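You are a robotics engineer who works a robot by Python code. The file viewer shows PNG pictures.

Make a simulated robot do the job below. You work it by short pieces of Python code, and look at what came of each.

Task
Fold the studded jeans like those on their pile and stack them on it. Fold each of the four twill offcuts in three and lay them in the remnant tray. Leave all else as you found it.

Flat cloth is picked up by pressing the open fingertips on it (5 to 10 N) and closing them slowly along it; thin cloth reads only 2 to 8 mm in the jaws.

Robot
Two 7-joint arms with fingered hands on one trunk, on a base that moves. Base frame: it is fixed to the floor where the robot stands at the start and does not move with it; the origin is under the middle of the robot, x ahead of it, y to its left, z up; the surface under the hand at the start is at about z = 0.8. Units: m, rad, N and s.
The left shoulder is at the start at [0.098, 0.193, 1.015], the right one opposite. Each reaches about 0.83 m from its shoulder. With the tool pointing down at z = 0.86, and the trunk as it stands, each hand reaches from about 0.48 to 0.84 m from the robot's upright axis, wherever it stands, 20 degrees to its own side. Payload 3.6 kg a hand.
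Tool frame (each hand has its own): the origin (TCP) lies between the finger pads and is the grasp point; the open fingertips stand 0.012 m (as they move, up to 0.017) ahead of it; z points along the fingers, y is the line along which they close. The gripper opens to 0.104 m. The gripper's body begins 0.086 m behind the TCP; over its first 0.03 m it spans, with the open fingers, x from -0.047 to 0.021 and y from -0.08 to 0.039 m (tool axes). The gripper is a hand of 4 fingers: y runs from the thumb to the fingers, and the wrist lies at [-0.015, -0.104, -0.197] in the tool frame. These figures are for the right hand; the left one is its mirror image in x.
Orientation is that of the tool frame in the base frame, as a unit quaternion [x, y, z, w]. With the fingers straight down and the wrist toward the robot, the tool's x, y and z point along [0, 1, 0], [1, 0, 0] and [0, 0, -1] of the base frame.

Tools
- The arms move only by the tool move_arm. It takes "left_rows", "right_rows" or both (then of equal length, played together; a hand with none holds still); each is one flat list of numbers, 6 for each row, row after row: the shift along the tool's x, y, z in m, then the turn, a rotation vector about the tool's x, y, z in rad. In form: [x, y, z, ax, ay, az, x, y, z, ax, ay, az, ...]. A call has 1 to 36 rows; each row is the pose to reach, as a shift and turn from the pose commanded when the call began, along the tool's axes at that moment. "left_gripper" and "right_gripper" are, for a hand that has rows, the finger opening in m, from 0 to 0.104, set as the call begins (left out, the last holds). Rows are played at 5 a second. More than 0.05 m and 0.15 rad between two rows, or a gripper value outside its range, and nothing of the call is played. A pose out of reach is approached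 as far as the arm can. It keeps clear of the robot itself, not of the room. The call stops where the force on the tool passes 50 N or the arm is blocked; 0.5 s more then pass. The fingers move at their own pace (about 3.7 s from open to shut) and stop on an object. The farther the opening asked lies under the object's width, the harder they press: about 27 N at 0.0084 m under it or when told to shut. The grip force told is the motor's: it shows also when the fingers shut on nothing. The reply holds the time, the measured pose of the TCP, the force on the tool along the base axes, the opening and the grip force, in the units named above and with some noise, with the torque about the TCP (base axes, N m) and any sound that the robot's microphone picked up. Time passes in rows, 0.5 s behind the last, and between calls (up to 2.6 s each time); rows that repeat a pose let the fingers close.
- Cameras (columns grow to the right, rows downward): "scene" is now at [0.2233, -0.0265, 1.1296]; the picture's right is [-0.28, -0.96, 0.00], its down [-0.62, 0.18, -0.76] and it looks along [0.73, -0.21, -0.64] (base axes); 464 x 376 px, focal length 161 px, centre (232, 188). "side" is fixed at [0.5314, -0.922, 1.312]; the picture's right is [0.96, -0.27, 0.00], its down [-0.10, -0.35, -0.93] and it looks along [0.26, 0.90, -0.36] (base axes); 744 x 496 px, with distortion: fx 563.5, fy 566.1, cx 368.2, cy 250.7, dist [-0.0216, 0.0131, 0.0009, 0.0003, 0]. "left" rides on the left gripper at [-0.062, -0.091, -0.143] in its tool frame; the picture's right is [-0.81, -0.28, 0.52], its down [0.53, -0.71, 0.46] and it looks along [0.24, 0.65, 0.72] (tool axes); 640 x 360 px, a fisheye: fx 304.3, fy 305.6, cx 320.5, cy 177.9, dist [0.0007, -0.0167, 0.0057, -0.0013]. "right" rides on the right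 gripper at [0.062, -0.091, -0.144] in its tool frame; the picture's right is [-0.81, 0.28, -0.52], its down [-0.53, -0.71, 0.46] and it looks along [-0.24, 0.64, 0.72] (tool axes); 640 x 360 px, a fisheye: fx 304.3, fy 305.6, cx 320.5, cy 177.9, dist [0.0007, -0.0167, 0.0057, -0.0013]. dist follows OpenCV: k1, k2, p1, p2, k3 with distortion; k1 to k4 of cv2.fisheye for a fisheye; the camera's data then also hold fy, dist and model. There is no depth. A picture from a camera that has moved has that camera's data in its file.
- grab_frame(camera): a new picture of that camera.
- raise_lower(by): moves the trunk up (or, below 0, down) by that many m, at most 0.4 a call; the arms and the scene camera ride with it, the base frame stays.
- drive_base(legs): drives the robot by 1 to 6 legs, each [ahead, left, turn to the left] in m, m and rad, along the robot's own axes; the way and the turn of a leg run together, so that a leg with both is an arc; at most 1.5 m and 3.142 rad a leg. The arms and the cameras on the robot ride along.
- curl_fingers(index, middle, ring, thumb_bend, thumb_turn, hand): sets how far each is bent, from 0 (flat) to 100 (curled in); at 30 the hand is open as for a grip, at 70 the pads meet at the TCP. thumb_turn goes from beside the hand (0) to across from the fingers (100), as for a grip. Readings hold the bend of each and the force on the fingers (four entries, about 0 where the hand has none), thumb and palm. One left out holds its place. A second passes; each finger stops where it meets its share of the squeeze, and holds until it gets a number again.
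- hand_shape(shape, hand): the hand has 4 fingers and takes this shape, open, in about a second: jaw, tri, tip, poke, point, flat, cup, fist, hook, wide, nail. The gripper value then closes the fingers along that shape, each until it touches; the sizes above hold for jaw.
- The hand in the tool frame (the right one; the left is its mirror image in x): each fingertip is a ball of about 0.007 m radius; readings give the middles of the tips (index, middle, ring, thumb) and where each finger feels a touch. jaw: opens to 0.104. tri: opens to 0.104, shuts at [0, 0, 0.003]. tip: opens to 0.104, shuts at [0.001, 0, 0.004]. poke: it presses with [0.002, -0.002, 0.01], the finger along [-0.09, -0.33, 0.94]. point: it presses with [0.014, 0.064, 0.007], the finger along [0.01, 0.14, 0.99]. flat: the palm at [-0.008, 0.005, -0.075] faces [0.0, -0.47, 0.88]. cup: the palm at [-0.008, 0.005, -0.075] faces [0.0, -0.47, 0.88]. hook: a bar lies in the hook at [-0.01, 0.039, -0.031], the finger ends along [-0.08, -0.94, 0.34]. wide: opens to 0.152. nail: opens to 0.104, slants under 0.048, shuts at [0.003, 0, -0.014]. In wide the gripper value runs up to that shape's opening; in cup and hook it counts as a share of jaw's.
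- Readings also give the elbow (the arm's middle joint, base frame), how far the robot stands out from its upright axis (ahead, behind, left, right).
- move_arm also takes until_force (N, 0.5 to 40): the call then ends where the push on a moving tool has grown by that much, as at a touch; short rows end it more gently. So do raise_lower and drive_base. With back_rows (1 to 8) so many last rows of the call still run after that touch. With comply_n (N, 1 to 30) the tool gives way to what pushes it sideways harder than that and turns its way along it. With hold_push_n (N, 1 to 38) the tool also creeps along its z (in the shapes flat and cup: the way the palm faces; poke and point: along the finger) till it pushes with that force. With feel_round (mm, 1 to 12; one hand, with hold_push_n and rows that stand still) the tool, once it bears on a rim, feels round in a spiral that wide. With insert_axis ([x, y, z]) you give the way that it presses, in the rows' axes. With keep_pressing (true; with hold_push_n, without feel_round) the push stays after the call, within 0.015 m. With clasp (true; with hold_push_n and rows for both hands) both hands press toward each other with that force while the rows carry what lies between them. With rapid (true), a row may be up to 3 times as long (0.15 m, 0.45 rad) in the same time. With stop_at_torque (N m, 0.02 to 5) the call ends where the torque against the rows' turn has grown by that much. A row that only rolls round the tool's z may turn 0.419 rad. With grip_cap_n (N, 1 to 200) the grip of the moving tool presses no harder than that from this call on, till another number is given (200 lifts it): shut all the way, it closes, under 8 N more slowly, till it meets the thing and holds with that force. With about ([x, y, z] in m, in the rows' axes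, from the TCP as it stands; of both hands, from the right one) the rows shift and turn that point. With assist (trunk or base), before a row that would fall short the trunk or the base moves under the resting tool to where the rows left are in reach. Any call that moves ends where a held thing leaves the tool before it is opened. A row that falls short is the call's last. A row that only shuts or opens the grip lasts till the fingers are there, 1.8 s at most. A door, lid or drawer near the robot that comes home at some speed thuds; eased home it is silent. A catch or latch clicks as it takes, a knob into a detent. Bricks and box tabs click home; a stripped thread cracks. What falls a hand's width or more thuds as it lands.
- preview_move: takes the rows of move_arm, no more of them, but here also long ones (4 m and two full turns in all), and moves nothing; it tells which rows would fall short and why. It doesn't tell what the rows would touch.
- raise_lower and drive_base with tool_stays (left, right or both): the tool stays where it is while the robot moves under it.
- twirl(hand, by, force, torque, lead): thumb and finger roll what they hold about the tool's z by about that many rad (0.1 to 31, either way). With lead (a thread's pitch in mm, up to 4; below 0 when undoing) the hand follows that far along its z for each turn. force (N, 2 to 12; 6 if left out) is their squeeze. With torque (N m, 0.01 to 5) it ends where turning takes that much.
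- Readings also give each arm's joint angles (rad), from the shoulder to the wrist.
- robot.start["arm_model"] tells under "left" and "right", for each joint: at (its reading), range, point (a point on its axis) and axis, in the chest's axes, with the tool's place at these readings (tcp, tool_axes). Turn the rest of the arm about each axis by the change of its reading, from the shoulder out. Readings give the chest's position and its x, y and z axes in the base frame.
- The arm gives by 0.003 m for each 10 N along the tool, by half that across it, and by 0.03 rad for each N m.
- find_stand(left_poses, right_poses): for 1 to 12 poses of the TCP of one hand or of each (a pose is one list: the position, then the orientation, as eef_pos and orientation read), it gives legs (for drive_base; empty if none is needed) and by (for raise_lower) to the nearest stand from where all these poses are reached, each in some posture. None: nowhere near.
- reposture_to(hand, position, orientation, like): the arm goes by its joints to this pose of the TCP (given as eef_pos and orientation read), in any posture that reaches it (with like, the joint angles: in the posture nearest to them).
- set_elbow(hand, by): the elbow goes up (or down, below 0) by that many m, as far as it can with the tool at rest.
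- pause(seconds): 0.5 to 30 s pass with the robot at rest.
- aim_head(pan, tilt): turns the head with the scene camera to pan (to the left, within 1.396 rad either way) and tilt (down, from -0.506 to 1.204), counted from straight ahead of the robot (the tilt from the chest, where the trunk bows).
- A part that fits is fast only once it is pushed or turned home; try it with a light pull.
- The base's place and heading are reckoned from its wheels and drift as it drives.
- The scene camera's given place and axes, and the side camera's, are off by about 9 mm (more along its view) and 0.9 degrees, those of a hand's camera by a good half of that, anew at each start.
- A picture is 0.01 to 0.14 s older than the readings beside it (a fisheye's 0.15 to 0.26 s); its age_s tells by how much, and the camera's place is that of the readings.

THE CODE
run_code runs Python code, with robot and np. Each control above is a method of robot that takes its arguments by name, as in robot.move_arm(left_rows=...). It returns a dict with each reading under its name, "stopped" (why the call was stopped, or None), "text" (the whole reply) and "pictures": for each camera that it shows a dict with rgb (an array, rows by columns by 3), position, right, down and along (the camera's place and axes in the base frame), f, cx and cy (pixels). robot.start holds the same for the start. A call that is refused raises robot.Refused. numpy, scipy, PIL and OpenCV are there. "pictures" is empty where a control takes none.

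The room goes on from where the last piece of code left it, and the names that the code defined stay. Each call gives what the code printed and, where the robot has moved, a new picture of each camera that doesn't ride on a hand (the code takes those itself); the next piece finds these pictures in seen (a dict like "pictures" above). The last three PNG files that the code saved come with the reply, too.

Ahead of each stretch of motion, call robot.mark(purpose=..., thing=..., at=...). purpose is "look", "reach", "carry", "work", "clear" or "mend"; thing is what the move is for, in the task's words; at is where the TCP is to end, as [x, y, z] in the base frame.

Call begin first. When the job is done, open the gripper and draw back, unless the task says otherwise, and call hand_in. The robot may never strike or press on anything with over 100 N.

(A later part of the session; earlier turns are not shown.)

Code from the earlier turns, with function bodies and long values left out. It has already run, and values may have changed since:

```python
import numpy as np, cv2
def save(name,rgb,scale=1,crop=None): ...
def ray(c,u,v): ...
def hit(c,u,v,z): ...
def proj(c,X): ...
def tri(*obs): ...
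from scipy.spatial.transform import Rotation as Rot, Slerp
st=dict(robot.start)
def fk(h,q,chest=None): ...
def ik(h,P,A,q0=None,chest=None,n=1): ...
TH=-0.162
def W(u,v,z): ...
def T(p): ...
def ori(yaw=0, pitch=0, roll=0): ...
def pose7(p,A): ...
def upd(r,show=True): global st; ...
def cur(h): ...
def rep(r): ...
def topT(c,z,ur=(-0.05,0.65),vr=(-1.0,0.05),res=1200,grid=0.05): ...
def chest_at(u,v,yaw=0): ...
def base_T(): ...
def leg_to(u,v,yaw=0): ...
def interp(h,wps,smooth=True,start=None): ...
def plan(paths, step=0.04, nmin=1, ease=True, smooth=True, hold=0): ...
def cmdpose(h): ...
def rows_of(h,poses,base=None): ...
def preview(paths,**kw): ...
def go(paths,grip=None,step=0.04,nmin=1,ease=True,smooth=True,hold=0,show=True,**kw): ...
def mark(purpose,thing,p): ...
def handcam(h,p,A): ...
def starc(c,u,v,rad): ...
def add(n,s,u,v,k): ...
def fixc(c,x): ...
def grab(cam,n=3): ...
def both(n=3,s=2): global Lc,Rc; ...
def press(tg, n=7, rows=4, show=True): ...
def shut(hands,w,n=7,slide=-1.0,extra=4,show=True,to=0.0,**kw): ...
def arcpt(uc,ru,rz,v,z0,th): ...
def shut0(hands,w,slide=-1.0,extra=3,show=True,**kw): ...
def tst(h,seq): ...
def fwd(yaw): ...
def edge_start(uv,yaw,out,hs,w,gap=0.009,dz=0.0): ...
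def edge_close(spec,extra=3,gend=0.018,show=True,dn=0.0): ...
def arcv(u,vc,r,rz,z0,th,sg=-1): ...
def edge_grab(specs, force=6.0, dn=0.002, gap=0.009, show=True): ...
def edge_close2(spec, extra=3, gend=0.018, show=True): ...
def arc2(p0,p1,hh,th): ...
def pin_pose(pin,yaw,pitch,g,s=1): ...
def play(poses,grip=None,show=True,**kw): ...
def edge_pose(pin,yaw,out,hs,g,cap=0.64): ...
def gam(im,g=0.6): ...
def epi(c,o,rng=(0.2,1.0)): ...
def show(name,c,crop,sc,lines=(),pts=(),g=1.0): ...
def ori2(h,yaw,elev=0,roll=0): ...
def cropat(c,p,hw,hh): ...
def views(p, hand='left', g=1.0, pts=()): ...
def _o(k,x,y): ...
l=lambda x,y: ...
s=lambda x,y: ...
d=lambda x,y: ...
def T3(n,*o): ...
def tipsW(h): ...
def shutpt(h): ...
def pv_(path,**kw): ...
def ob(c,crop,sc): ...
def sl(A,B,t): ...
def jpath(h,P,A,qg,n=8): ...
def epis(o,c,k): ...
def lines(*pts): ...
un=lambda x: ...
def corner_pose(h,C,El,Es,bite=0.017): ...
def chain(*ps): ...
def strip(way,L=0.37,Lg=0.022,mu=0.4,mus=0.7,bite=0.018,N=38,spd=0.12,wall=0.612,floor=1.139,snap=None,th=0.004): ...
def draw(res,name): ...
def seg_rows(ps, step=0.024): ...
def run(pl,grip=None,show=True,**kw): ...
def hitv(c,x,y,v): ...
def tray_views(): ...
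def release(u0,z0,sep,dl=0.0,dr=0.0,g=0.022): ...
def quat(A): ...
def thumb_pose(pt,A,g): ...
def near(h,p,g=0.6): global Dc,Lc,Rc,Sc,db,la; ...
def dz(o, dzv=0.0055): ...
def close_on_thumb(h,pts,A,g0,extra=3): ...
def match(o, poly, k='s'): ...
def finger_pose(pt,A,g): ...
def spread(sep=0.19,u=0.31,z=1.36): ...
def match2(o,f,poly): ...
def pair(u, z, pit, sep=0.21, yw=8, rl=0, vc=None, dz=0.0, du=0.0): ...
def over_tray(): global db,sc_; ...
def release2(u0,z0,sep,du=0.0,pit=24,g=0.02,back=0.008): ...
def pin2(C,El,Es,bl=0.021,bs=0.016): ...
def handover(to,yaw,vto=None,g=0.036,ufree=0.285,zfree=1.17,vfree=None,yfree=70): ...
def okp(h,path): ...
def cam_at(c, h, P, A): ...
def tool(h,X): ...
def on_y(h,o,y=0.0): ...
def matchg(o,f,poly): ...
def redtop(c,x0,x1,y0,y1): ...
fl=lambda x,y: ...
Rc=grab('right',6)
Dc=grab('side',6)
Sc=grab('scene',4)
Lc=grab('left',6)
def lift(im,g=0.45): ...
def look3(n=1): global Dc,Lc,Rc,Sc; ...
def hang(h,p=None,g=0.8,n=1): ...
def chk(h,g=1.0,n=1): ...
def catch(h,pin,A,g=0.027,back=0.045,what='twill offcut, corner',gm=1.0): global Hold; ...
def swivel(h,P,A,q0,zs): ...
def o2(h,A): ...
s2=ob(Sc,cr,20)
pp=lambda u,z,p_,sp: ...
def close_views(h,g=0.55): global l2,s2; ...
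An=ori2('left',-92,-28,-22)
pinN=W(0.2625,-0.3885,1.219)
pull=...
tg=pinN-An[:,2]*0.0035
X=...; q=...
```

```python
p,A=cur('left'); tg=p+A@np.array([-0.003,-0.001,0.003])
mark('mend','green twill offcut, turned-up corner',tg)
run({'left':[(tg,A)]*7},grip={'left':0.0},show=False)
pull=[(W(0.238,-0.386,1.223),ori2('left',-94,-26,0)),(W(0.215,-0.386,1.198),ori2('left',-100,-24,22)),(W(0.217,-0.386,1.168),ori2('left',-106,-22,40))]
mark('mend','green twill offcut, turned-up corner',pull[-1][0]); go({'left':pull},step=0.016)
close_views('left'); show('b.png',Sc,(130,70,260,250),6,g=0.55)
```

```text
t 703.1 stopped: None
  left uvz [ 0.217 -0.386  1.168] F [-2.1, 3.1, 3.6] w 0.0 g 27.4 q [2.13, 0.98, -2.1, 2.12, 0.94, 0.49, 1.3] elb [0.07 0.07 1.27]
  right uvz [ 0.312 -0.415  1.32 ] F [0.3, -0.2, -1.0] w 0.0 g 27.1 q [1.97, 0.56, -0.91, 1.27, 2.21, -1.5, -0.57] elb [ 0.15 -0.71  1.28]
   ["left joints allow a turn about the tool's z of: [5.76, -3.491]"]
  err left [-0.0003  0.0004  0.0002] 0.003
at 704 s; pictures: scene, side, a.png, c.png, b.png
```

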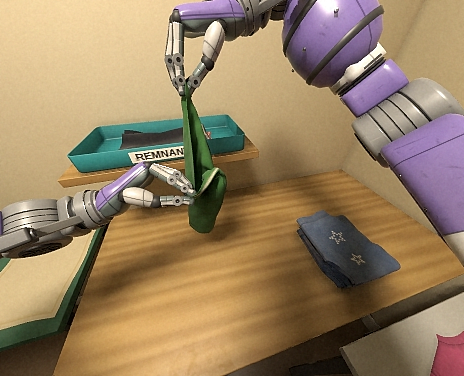

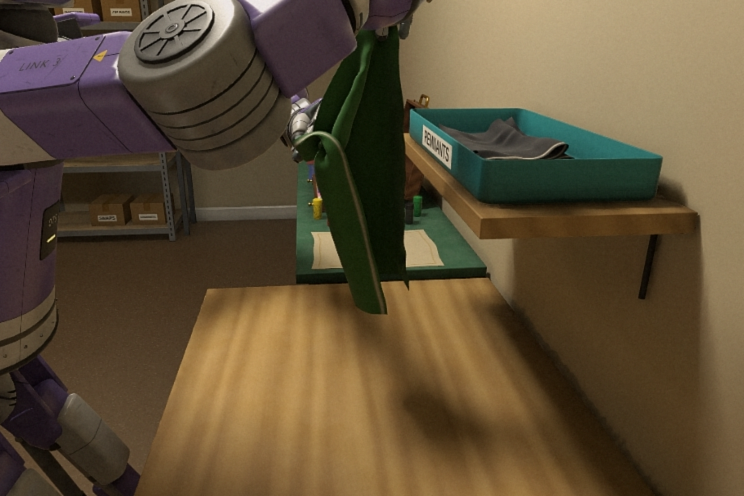

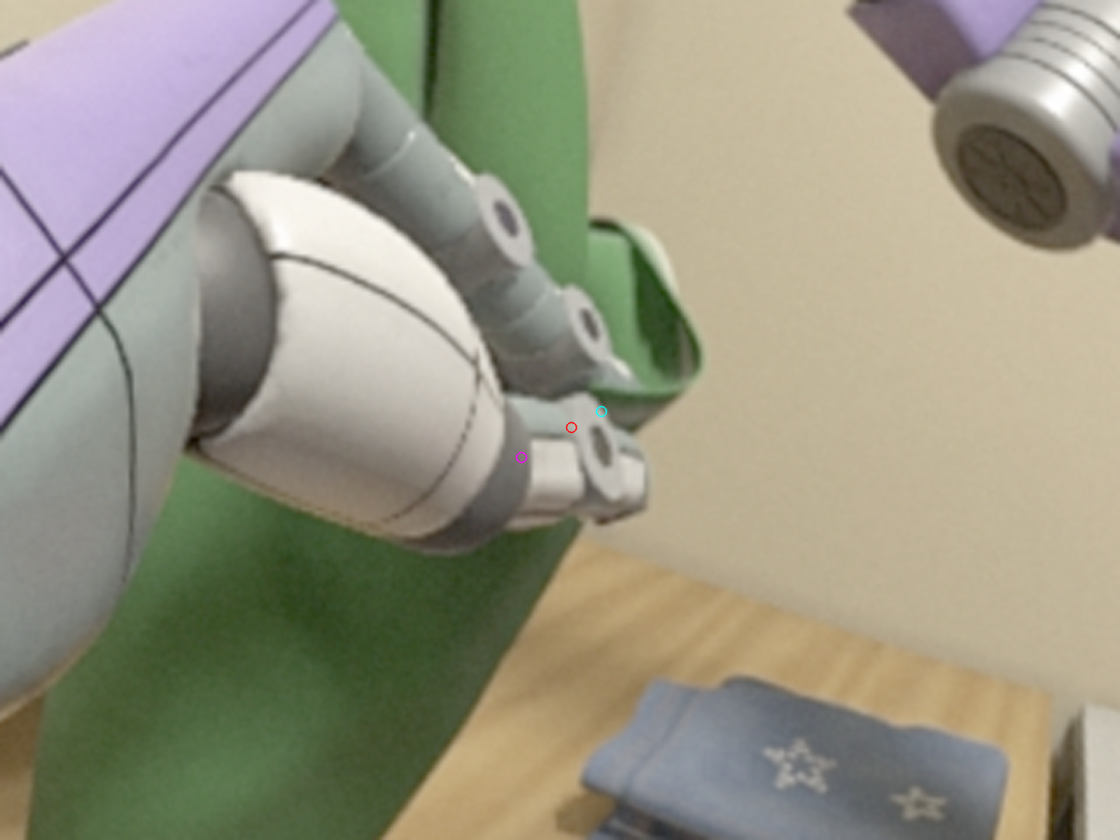

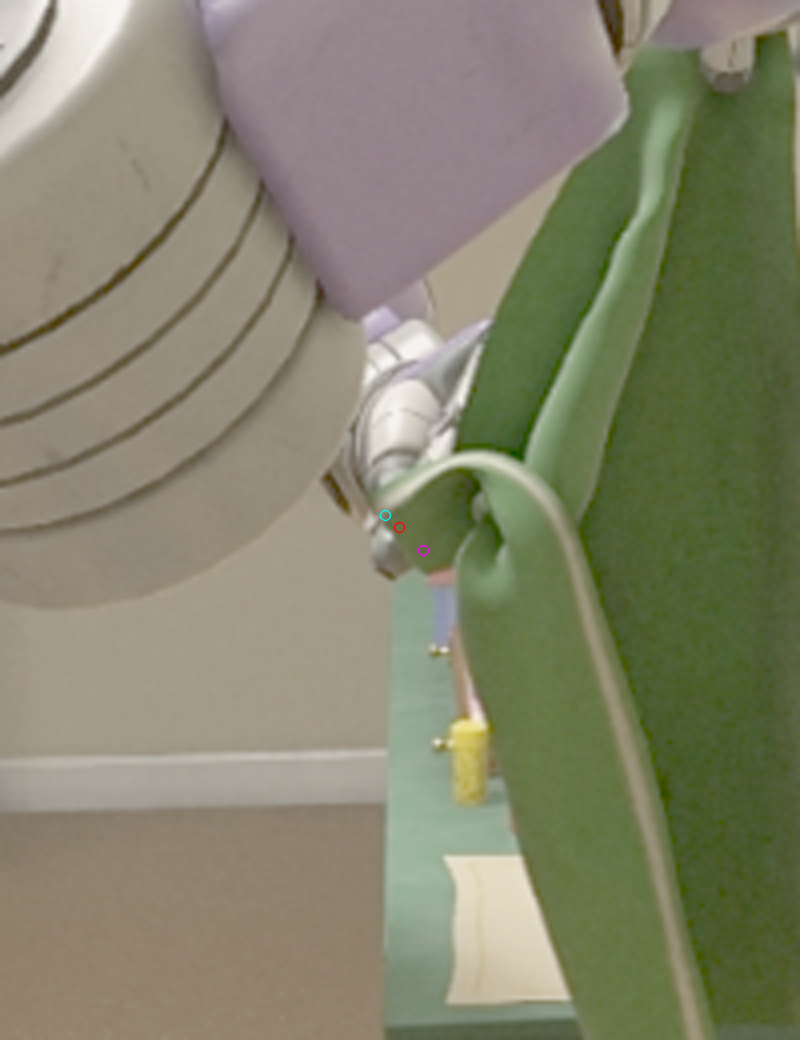

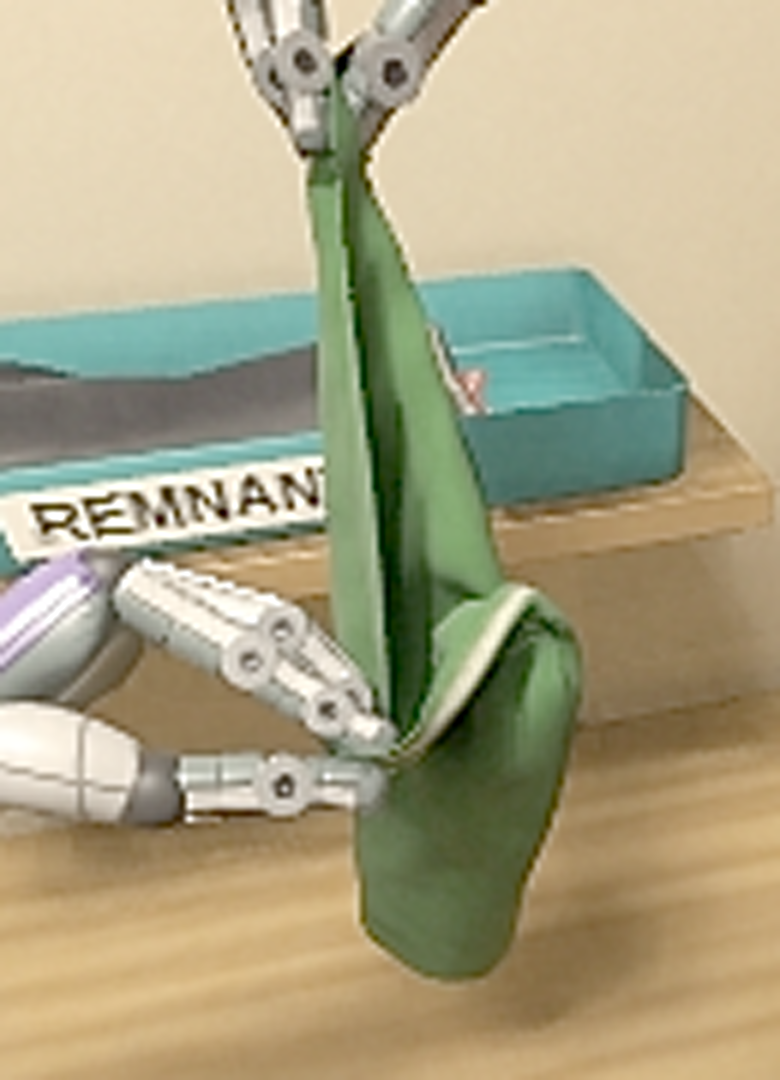

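```python
A0_=cur('left')[1]
for A3 in (ori(-90,40,0),):
    pth=[(W(0.215,-0.34,1.19),sl(A0_,A3,0.4)),(W(0.245,-0.26,1.245),A3)]
    print(okp('left',pth)); q=None
    for P_,A_ in plan({'left':pth},step=0.03)['left'][::2]:
        q,e=ik('left',P_,A_,q); pts=fk('left',q)[2]; print(T(P_).round(3),round(np.linalg.norm(P_-cur('right')[0]),3),'elb',T(pts[3]).round(2),'wr',T(pts[5]).round(2),q.round(2))
```

```text
ok
[ 0.216 -0.38   1.17 ] 0.181 elb [0.06 0.07 1.28] wr [ 0.21 -0.16  1.18] [ 2.17  0.99 -2.13  2.12  0.88  0.5   1.33]
[ 0.215 -0.355  1.182] 0.179 elb [0.05 0.08 1.31] wr [ 0.22 -0.13  1.2 ] [ 2.35  1.02 -2.25  2.09  0.68  0.58  1.42]
[ 0.216 -0.328  1.197] 0.178 elb [0.03 0.08 1.33] wr [ 0.23 -0.11  1.24] [ 2.51  1.04 -2.34  2.05  0.49  0.68  1.49]
[ 0.226 -0.298  1.217] 0.178 elb [0.01 0.08 1.35] wr [ 0.24 -0.08  1.28] [ 2.64  1.05 -2.39  1.97  0.33  0.8   1.54]
[ 0.241 -0.267  1.239] 0.182 elb [0.01 0.08 1.36] wr [ 0.26 -0.06  1.32] [ 2.73  1.04 -2.4   1.85  0.21  0.94  1.54]
at 706 s; pictures: scene, side
```

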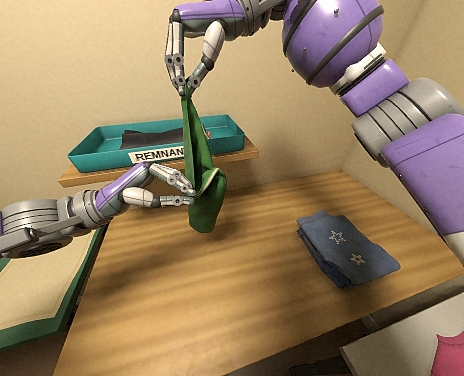

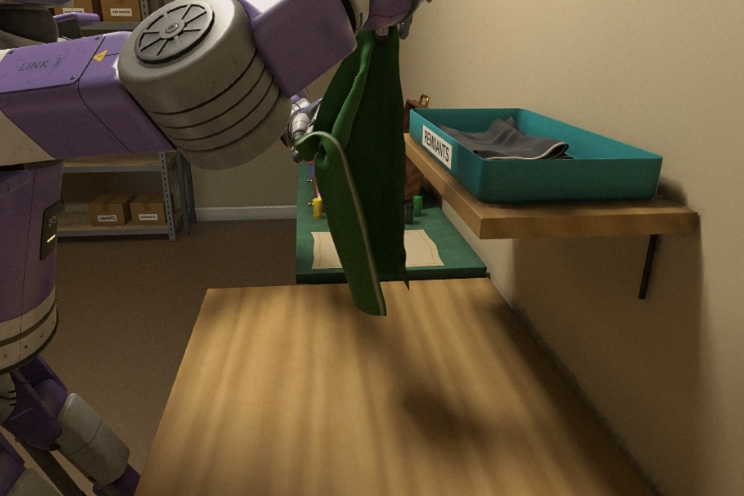

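```python
mark('mend','green twill offcut, unroll',pth[-1][0]); go({'left':pth},step=0.025)
```

```text
t 709.2 stopped: None
  left uvz [ 0.245 -0.261  1.245] F [-1.3, 2.0, 1.0] w 0.0 g 26.9 q [2.54, 1.12, -2.11, 1.82, 0.0, 0.96, 1.7] elb [0.01 0.09 1.33]
  right uvz [ 0.312 -0.415  1.32 ] F [0.2, 0.2, -0.5] w 0.0 g 26.6 q [1.97, 0.56, -0.91, 1.27, 2.21, -1.5, -0.57] elb [ 0.15 -0.71  1.28]
   ["left joints allow a turn about the tool's z of: [5.411, -0.698]"]
  err left [ 0.     -0.0006 -0.0002] 0.002
at 709 s; pictures: scene, side
```

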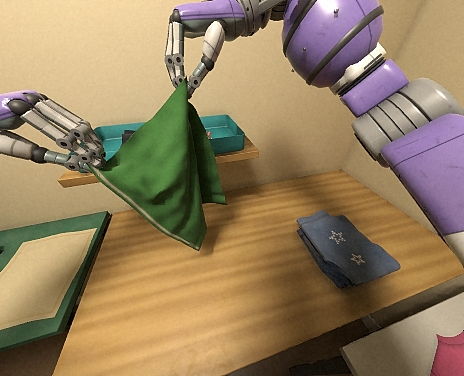

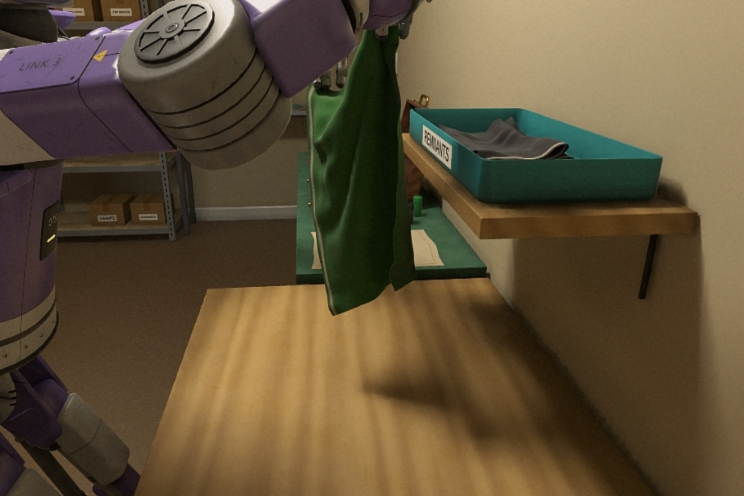

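```python
look3(3); save('a.png',gam(Rc['rgb'],0.55),2); show('b.png',Sc,(70,60,260,290),4.5,g=0.55); show('c.png',Dc,(260,0,460,350),3,g=0.5)
```

```text
at 712 s; pictures: a.png, b.png, c.png
```

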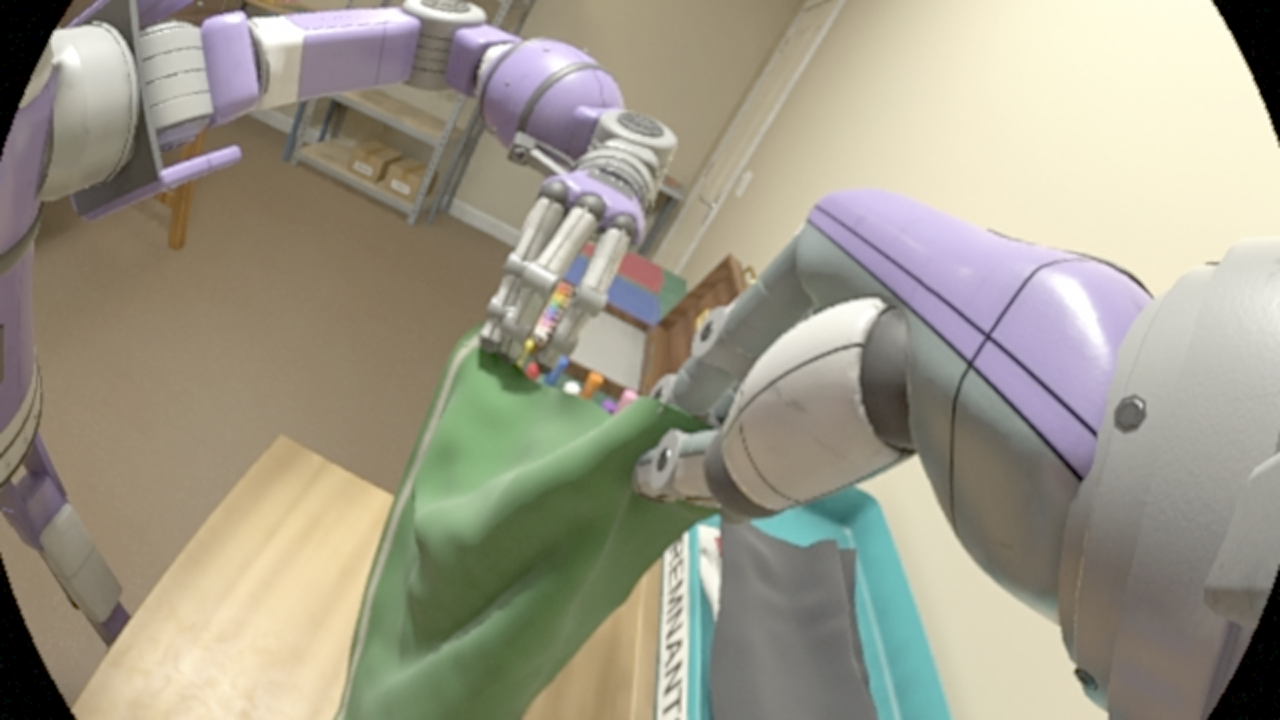

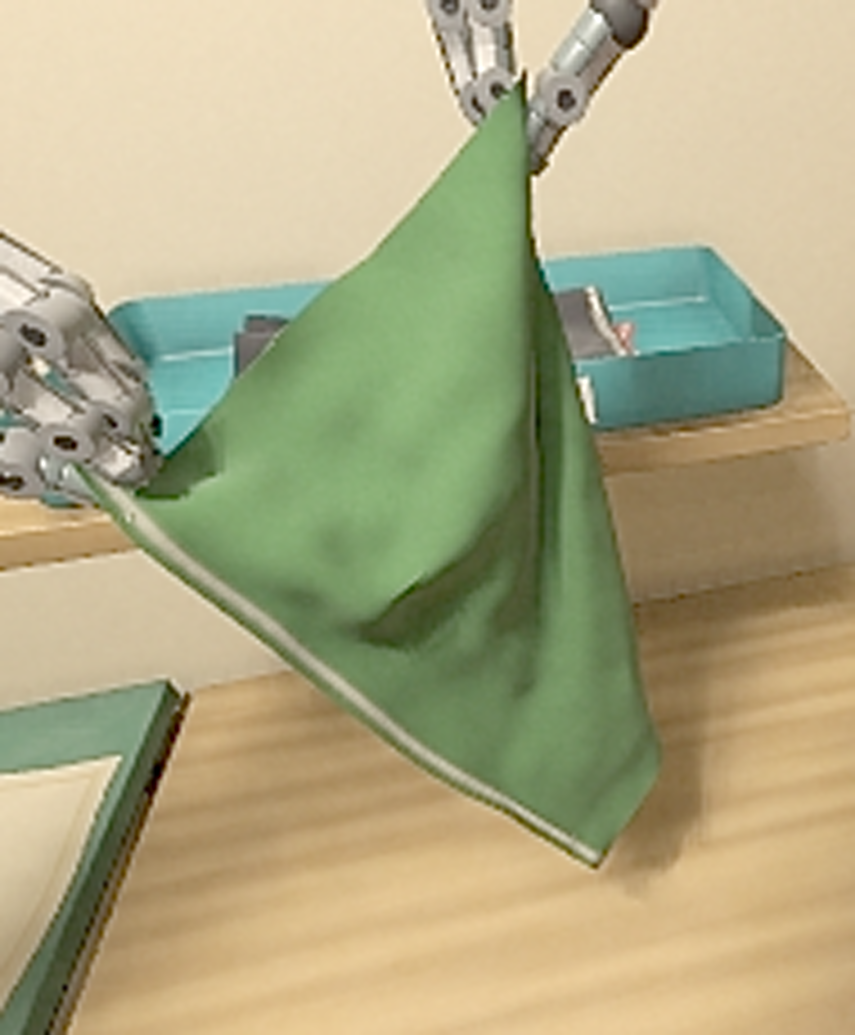

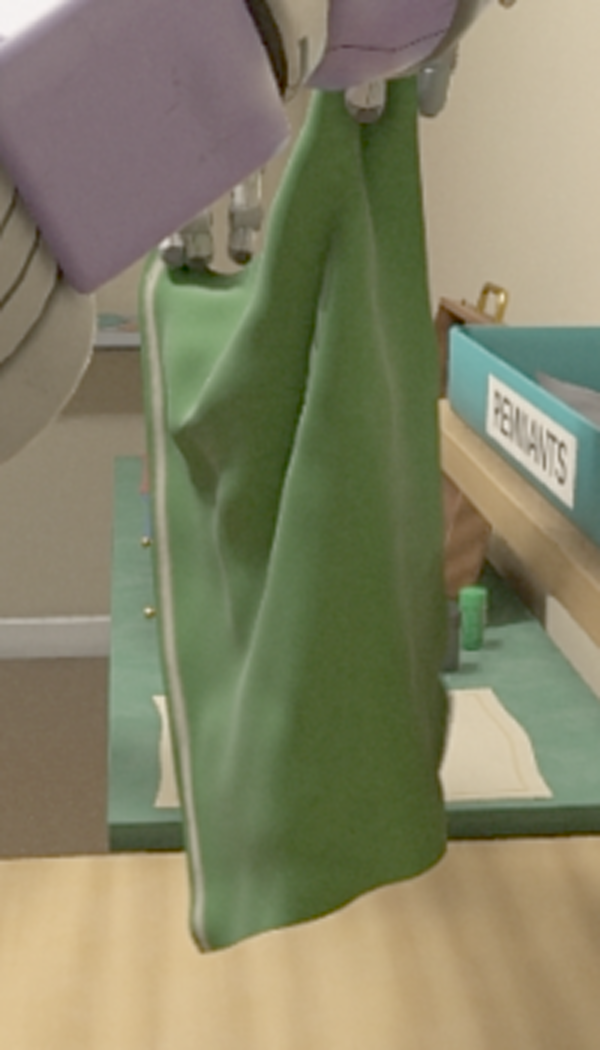

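```python
A0_=cur('left')[1]; Pl=W(0.247,-0.325,1.16); AL2=ori2('left',-90,-24,0)
back={'left':[(W(0.25,-0.295,1.17),sl(A0_,AL2,0.15)),(W(0.256,-0.275,1.17),sl(A0_,AL2,0.55)),(W(0.26,-0.28,1.16),AL2)]}
print(okp('left',[(Pl,A0_)]+back['left'])); q=None
for P_,A_ in plan({'left':[(Pl,A0_)]+back['left']},step=0.03)['left'][::2]:
    q,e=ik('left',P_,A_,q); pts=fk('left',q)[2]; print(T(P_).round(3),round(np.linalg.norm(P_-cur('right')[0]),3),'elb',T(pts[3]).round(2),'wr',T(pts[5]).round(2),q.round(2))
mark('mend','green twill offcut, unroll',Pl); go({'left':[(Pl,A0_)]},step=0.025,show=False)
p,A=cur('left'); pl=plan(back,step=0.025)['left']
mark('clear','green twill offcut',back['left'][-1][0]); run({'left':[(p,A)]*3+pl},grip={'left':0.03})
```

```text
ok
[ 0.245 -0.273  1.23 ] 0.181 elb [0.02 0.09 1.33] wr [ 0.26 -0.07  1.31] [ 2.51  1.1  -2.11  1.85  0.01  0.91  1.67]
[ 0.246 -0.312  1.18 ] 0.186 elb [0.04 0.08 1.31] wr [ 0.26 -0.11  1.26] [ 2.36  1.03 -2.09  1.9   0.04  0.76  1.53]
[ 0.247 -0.325  1.16 ] 0.195 elb [0.05 0.07 1.31] wr [ 0.26 -0.12  1.24] [ 2.3   1.   -2.08  1.91  0.06  0.71  1.49]
[ 0.249 -0.305  1.167] 0.198 elb [0.03 0.08 1.3 ] wr [ 0.25 -0.09  1.24] [ 2.33  1.07 -2.11  1.93  0.09  0.7   1.58]
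[ 0.251 -0.291  1.17 ] 0.203 elb [0.02 0.09 1.3 ] wr [ 0.25 -0.08  1.24] [ 2.35  1.12 -2.15  1.94  0.11  0.67  1.68]
[ 0.252 -0.285  1.17 ] 0.207 elb [0.01 0.1  1.3 ] wr [ 0.24 -0.07  1.23] [ 2.37  1.16 -2.18  1.97  0.15  0.62  1.76]
[ 0.254 -0.279  1.17 ] 0.21 elb [0.  0.1 1.3] wr [ 0.23 -0.07  1.23] [ 2.4   1.19 -2.21  2.01  0.17  0.55  1.86]
[ 0.255 -0.276  1.17 ] 0.212 elb [-0.01  0.11  1.3 ] wr [ 0.21 -0.06  1.23] [ 2.43  1.22 -2.26  2.05  0.2   0.47  1.95]
[ 0.256 -0.275  1.17 ] 0.212 elb [-0.02  0.11  1.3 ] wr [ 0.2  -0.06  1.22] [ 2.47  1.24 -2.3   2.09  0.23  0.39  2.06]
[ 0.257 -0.275  1.169] 0.213 elb [-0.02  0.11  1.3 ] wr [ 0.19 -0.07  1.22] [ 2.53  1.26 -2.36  2.14  0.26  0.3   2.16]
[ 0.258 -0.275  1.168] 0.214 elb [-0.03  0.11  1.3 ] wr [ 0.18 -0.07  1.22] [ 2.58  1.26 -2.42  2.19  0.3   0.2   2.25]
[ 0.259 -0.276  1.165] 0.215 elb [-0.03  0.11  1.3 ] wr [ 0.17 -0.08  1.22] [ 2.64  1.26 -2.48  2.24  0.35  0.1   2.33]
[ 0.26  -0.278  1.162] 0.215 elb [-0.03  0.11  1.31] wr [ 0.16 -0.09  1.22] [ 2.68  1.25 -2.52  2.28  0.42  0.01  2.4 ]
[ 0.26 -0.28  1.16] 0.215 elb [-0.03  0.11  1.31] wr [ 0.16 -0.09  1.23] [ 2.69  1.25 -2.52  2.31  0.48 -0.07  2.45]
t 720.4 stopped: None
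  left uvz [ 0.26  -0.279  1.159] F [-2.4, 3.4, 2.4] w 0.0301 g 0.0 q [2.7, 1.25, -2.54, 2.32, 0.37, -0.07, 2.56] elb [-0.03  0.11  1.31]
  right uvz [ 0.312 -0.415  1.32 ] F [0.3, 0.0, -0.7] w 0.0 g 26.9 q [1.97, 0.56, -0.91, 1.27, 2.21, -1.5, -0.57] elb [ 0.15 -0.71  1.28]
   ["left joints allow a turn about the tool's z of: [0.175, 0.0]"]
at 720 s; pictures: scene, side
```

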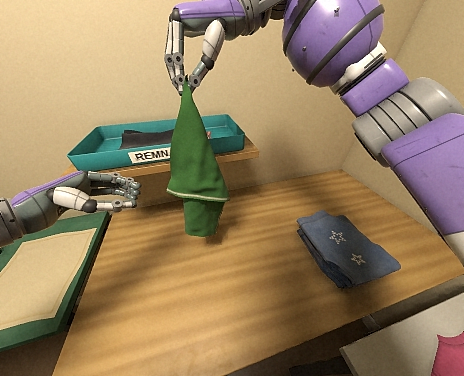

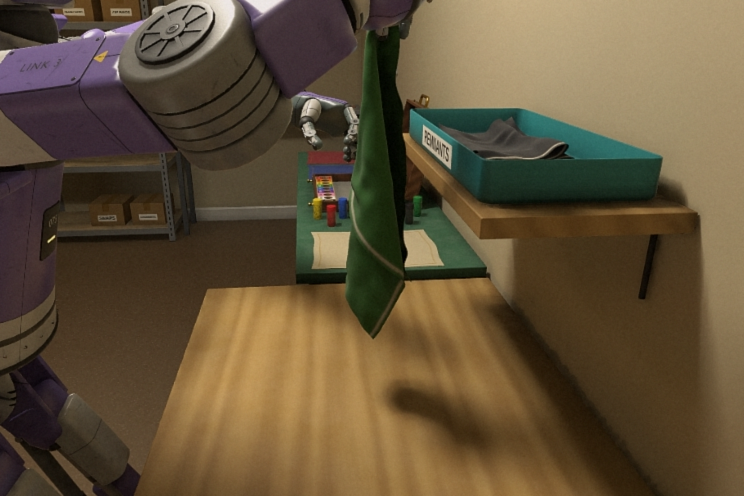

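```python
hang('right',p=cur('right')[0]-[0,0,0.19],g=0.55,n=3)
```

```text
at 720 s; pictures: a.png, b.png, c.png
```

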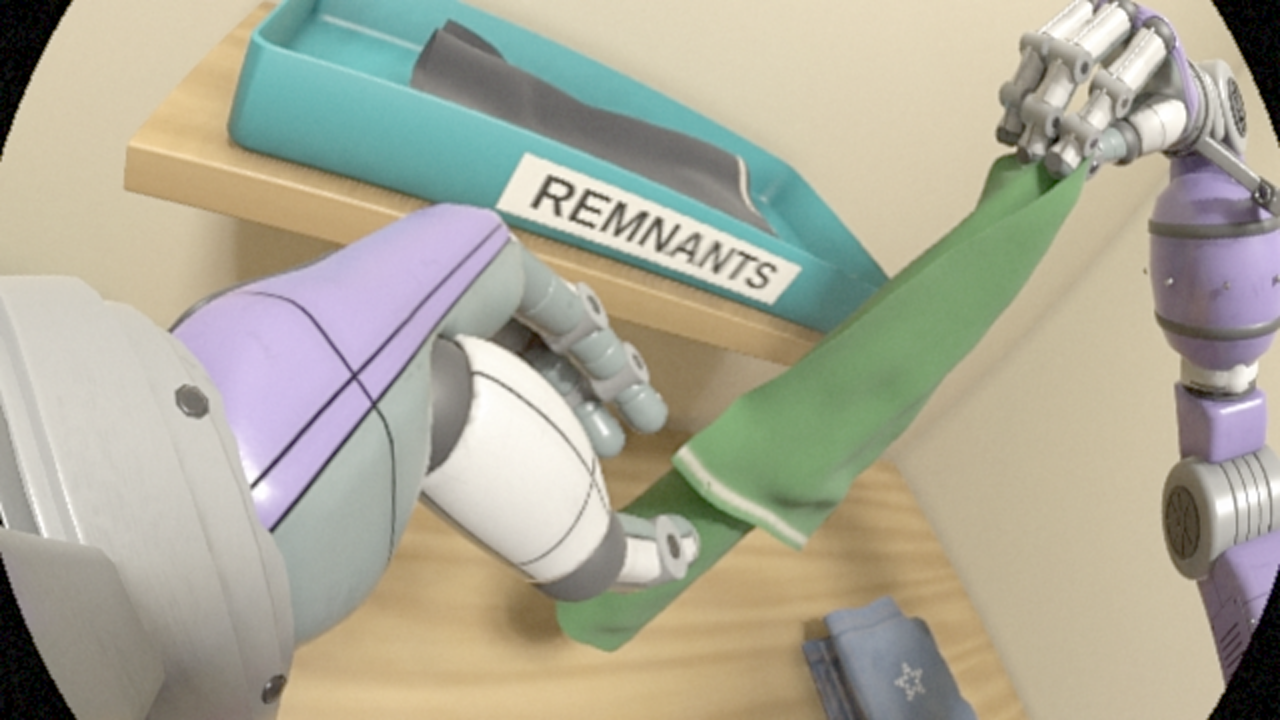

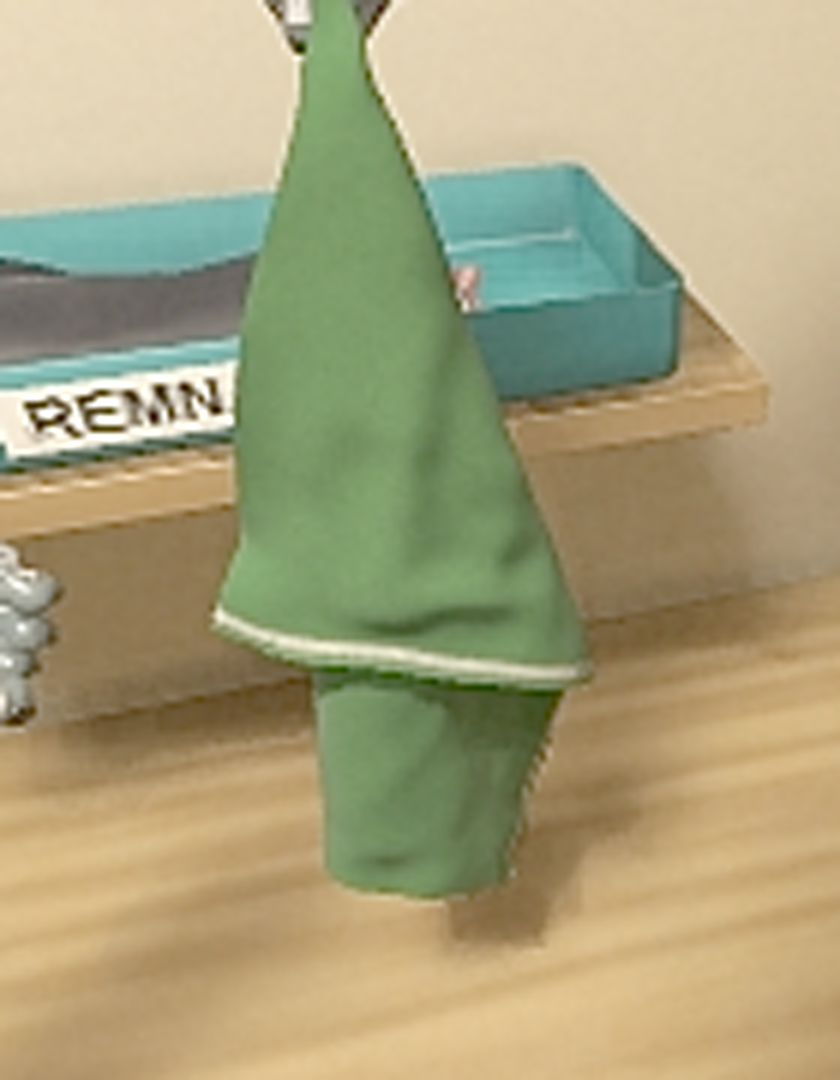

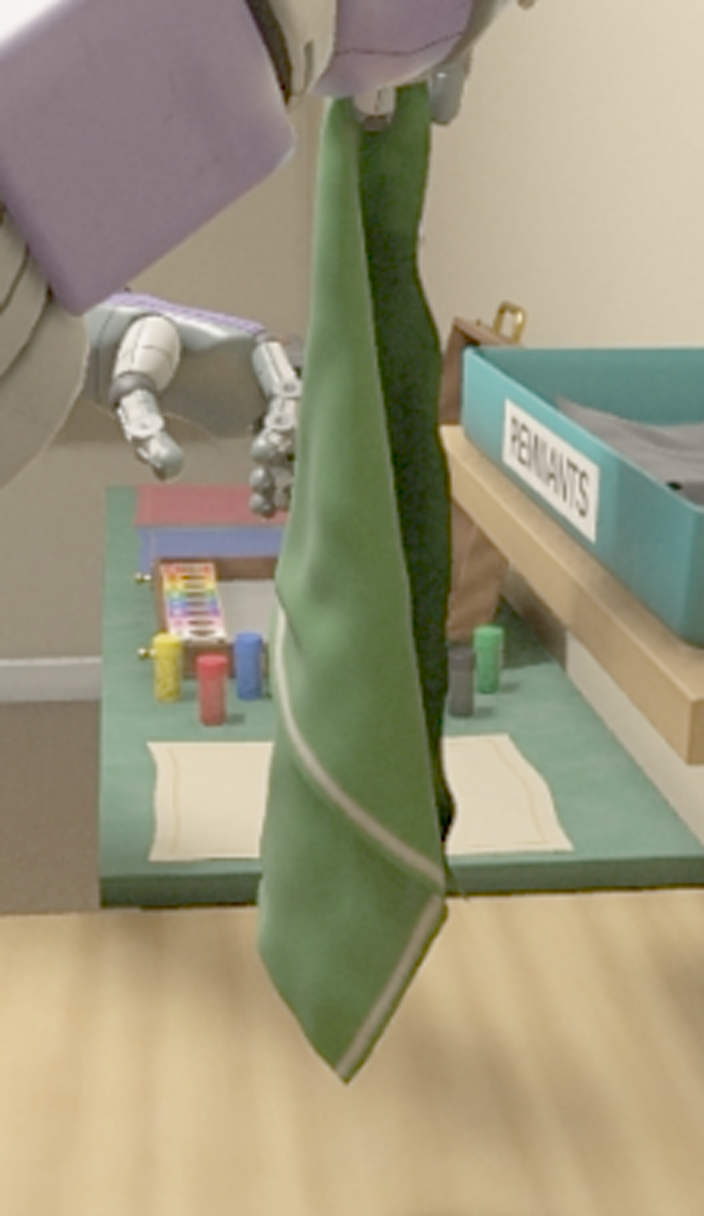

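```python
C_=T3('C',s(212,622),l(672,462))
print('short'); ES=[matchg(s(*q),l,[(672,462),(700,437),(745,395),(800,362),(880,290)]) for q in ((228,580),(240,535),(236,450))]
print('long'); EL=[matchg(s(*q),l,[(672,464),(700,492),(745,520),(802,548)]) for q in ((260,650),(330,672),(450,682))]
pin,a,b,n=pin2(C_,EL[1],ES[1],0.022,0.020)
print('fold behind',[T(hitv(*l(*q),v)).round(3) for q,v in (((680,472),-0.385),((750,530),-0.40))])
P_,A_=cur('left'); _=swivel('left',P_,A_,st['left_joint angles'],np.arange(1.28,1.0,-0.04))
```

```text
C [ 0.295 -0.331  1.124] [0.0012, 0.0012]
short
[ 0.3   -0.341  1.139] 0.0 [708. 429.]
[ 0.305 -0.349  1.154] 0.0001 [740. 399.]
[ 0.302 -0.357  1.191] 0.0001 [815. 349.]
long
[ 0.281 -0.348  1.119] 0.0 [706. 496.]
[ 0.246 -0.374  1.133] 0.0007 [802. 548.]
[ 0.262 -0.415  1.104] 0.0016 [801. 548.]
long [-0.74 -0.66  0.15] short [ 0.29 -0.48  0.83] n [ 0.49 -0.67 -0.56] pin [ 0.286 -0.356  1.145]
fold behind [array([ 0.327, -0.385,  1.074]), array([ 0.281, -0.4  ,  1.092])]
1.28 [ 2.44  1.33 -2.23  2.32  1.11 -0.15  1.78] 0.0 
1.24 [ 1.84  1.37 -1.57  2.32  1.29 -0.29  1.54] 0.0 
1.2 [ 1.24  1.33 -0.91  2.32  1.34 -0.43  1.43] 0.0 
1.16 [ 0.92  1.22 -0.54  2.32  1.35 -0.57  1.36] 0.0 
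1.12 [ 0.77  1.09 -0.32  2.32  1.34 -0.72  1.3 ] 0.0 
1.08 [ 0.7   0.94 -0.17  2.32  1.32 -0.89  1.25] 0.0 
1.04 [ 0.67  0.76 -0.05  2.32  1.29 -1.08  1.19] 0.0 
1.0 [ 0.67  0.52  0.07  2.32  1.23 -1.32  1.1 ] 0.0
at 720 s; pictures: none, as the robot has not moved
```

```python
for q in ((300,655),(380,656),(450,666),(520,675),(580,675)): matchg(s(*q),d,[(280,590),(280,660),(290,730),(310,768),(350,810),(440,885)])
cr=(310,170,430,290); show('a.png',Lc,cr,8,g=0.55); la=ob(Lc,cr,8)
cr=cropat(Sc,C_,30,25); cr=(cr[0]+12,cr[1],cr[2]+12,cr[3]); show('b.png',Sc,cr,16,g=0.55); s3=ob(Sc,cr,16)
for q in ((700,487),(720,500),(750,512)):
    matchg(l(*q),s,[(215,612),(260,637),(310,652),(380,656),(450,666),(520,675)])
```

```text
[ 0.287 -0.36   1.108] 0.0001 [280. 598.]
[ 0.284 -0.39   1.102] 0.0 [280. 630.]
[ 0.282 -0.416  1.091] 0.0 [282. 673.]
[ 0.283 -0.444  1.078] 0.0 [289. 725.]
[ 0.302 -0.475  1.053] 0.0008 [347. 806.]
[ 0.291 -0.355  1.111] 0.0 [283. 644.]
[ 0.284 -0.362  1.113] 0.0 [302. 650.]
[ 0.27  -0.363  1.125] 0.0 [301. 649.]
at 720 s; pictures: a.png, b.png
```

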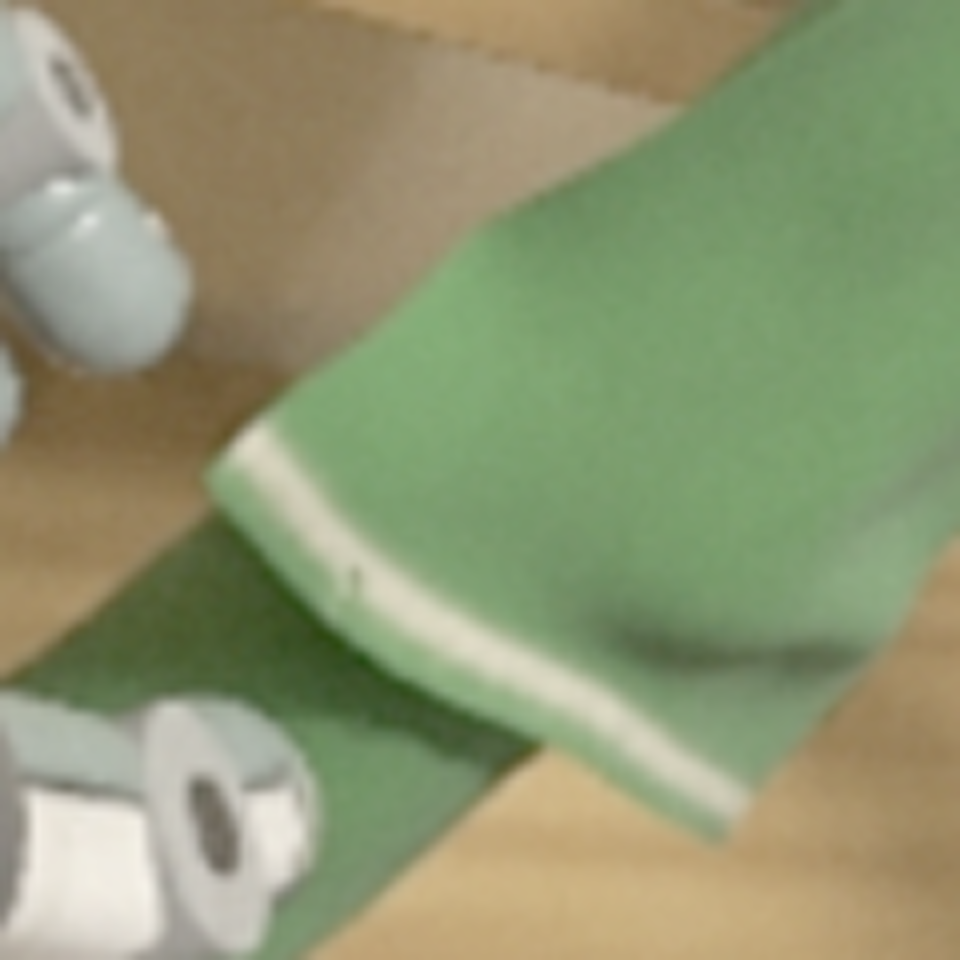

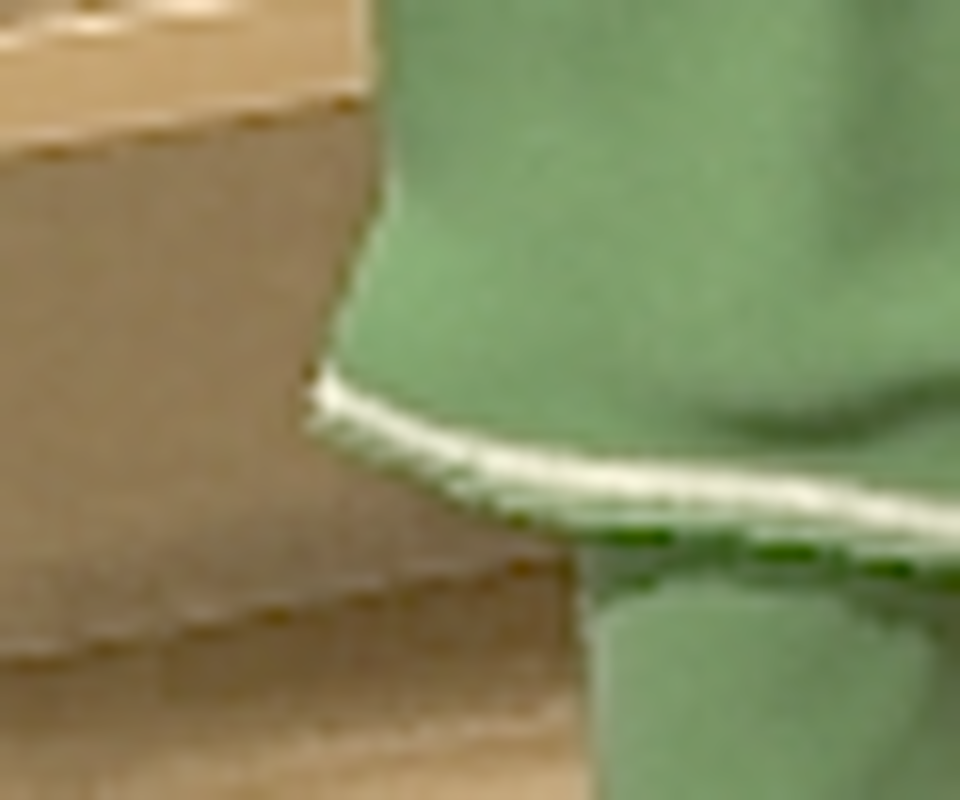

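```python
C_=T3('C',la(205,475),s3(305,425))
pinC=C_+W(0.001,-0.027,0.009)-W(0,0,0); AC=ori2('left',-100,-26,-12)
mark('reach','green twill offcut, corner',pinC)
upd(robot.set_elbow(hand='left',by=-0.2))
catch('left',pinC,AC,g=0.028,back=0.045,what='green twill offcut, corner',gm=0.55)
```

```text
C [ 0.295 -0.331  1.123] [0.0004, 0.0004]
t 723.1 stopped: None
  left uvz [ 0.26  -0.279  1.16 ] F [-2.3, 3.5, 2.6] w 0.0301 g 0.1 q [1.3, 1.34, -0.98, 2.31, 1.35, -0.41, 1.43] elb [-0.04  0.12  1.2 ]
  right uvz [ 0.312 -0.415  1.32 ] F [0.0, 0.0, -0.7] w 0.0 g 27.0 q [1.97, 0.56, -0.91, 1.27, 2.22, -1.5, -0.57] elb [ 0.15 -0.71  1.28]
   ['left hand out of reach, approached as far as the arm can: row 1']
every row is in reach
t 724.7 stopped: None
  left uvz [ 0.297 -0.355  1.134] F [-2.2, 2.9, 2.7] w 0.0282 g 0.1 q [1.43, 0.96, -1.05, 2.09, 1.36, -0.71, 1.46] elb [0.06 0.06 1.17]
  right uvz [ 0.312 -0.414  1.32 ] F [0.5, -0.2, -0.4] w 0.0 g 27.2 q [1.97, 0.56, -0.91, 1.27, 2.22, -1.5, -0.57] elb [ 0.15 -0.71  1.28]
   ["left joints allow a turn about the tool's z of: [0.349, -2.618]"]
  err left [-0.0002 -0.0004  0.0003] 0.004
at 725 s; pictures: scene, side, a.png, b.png, c.png
```

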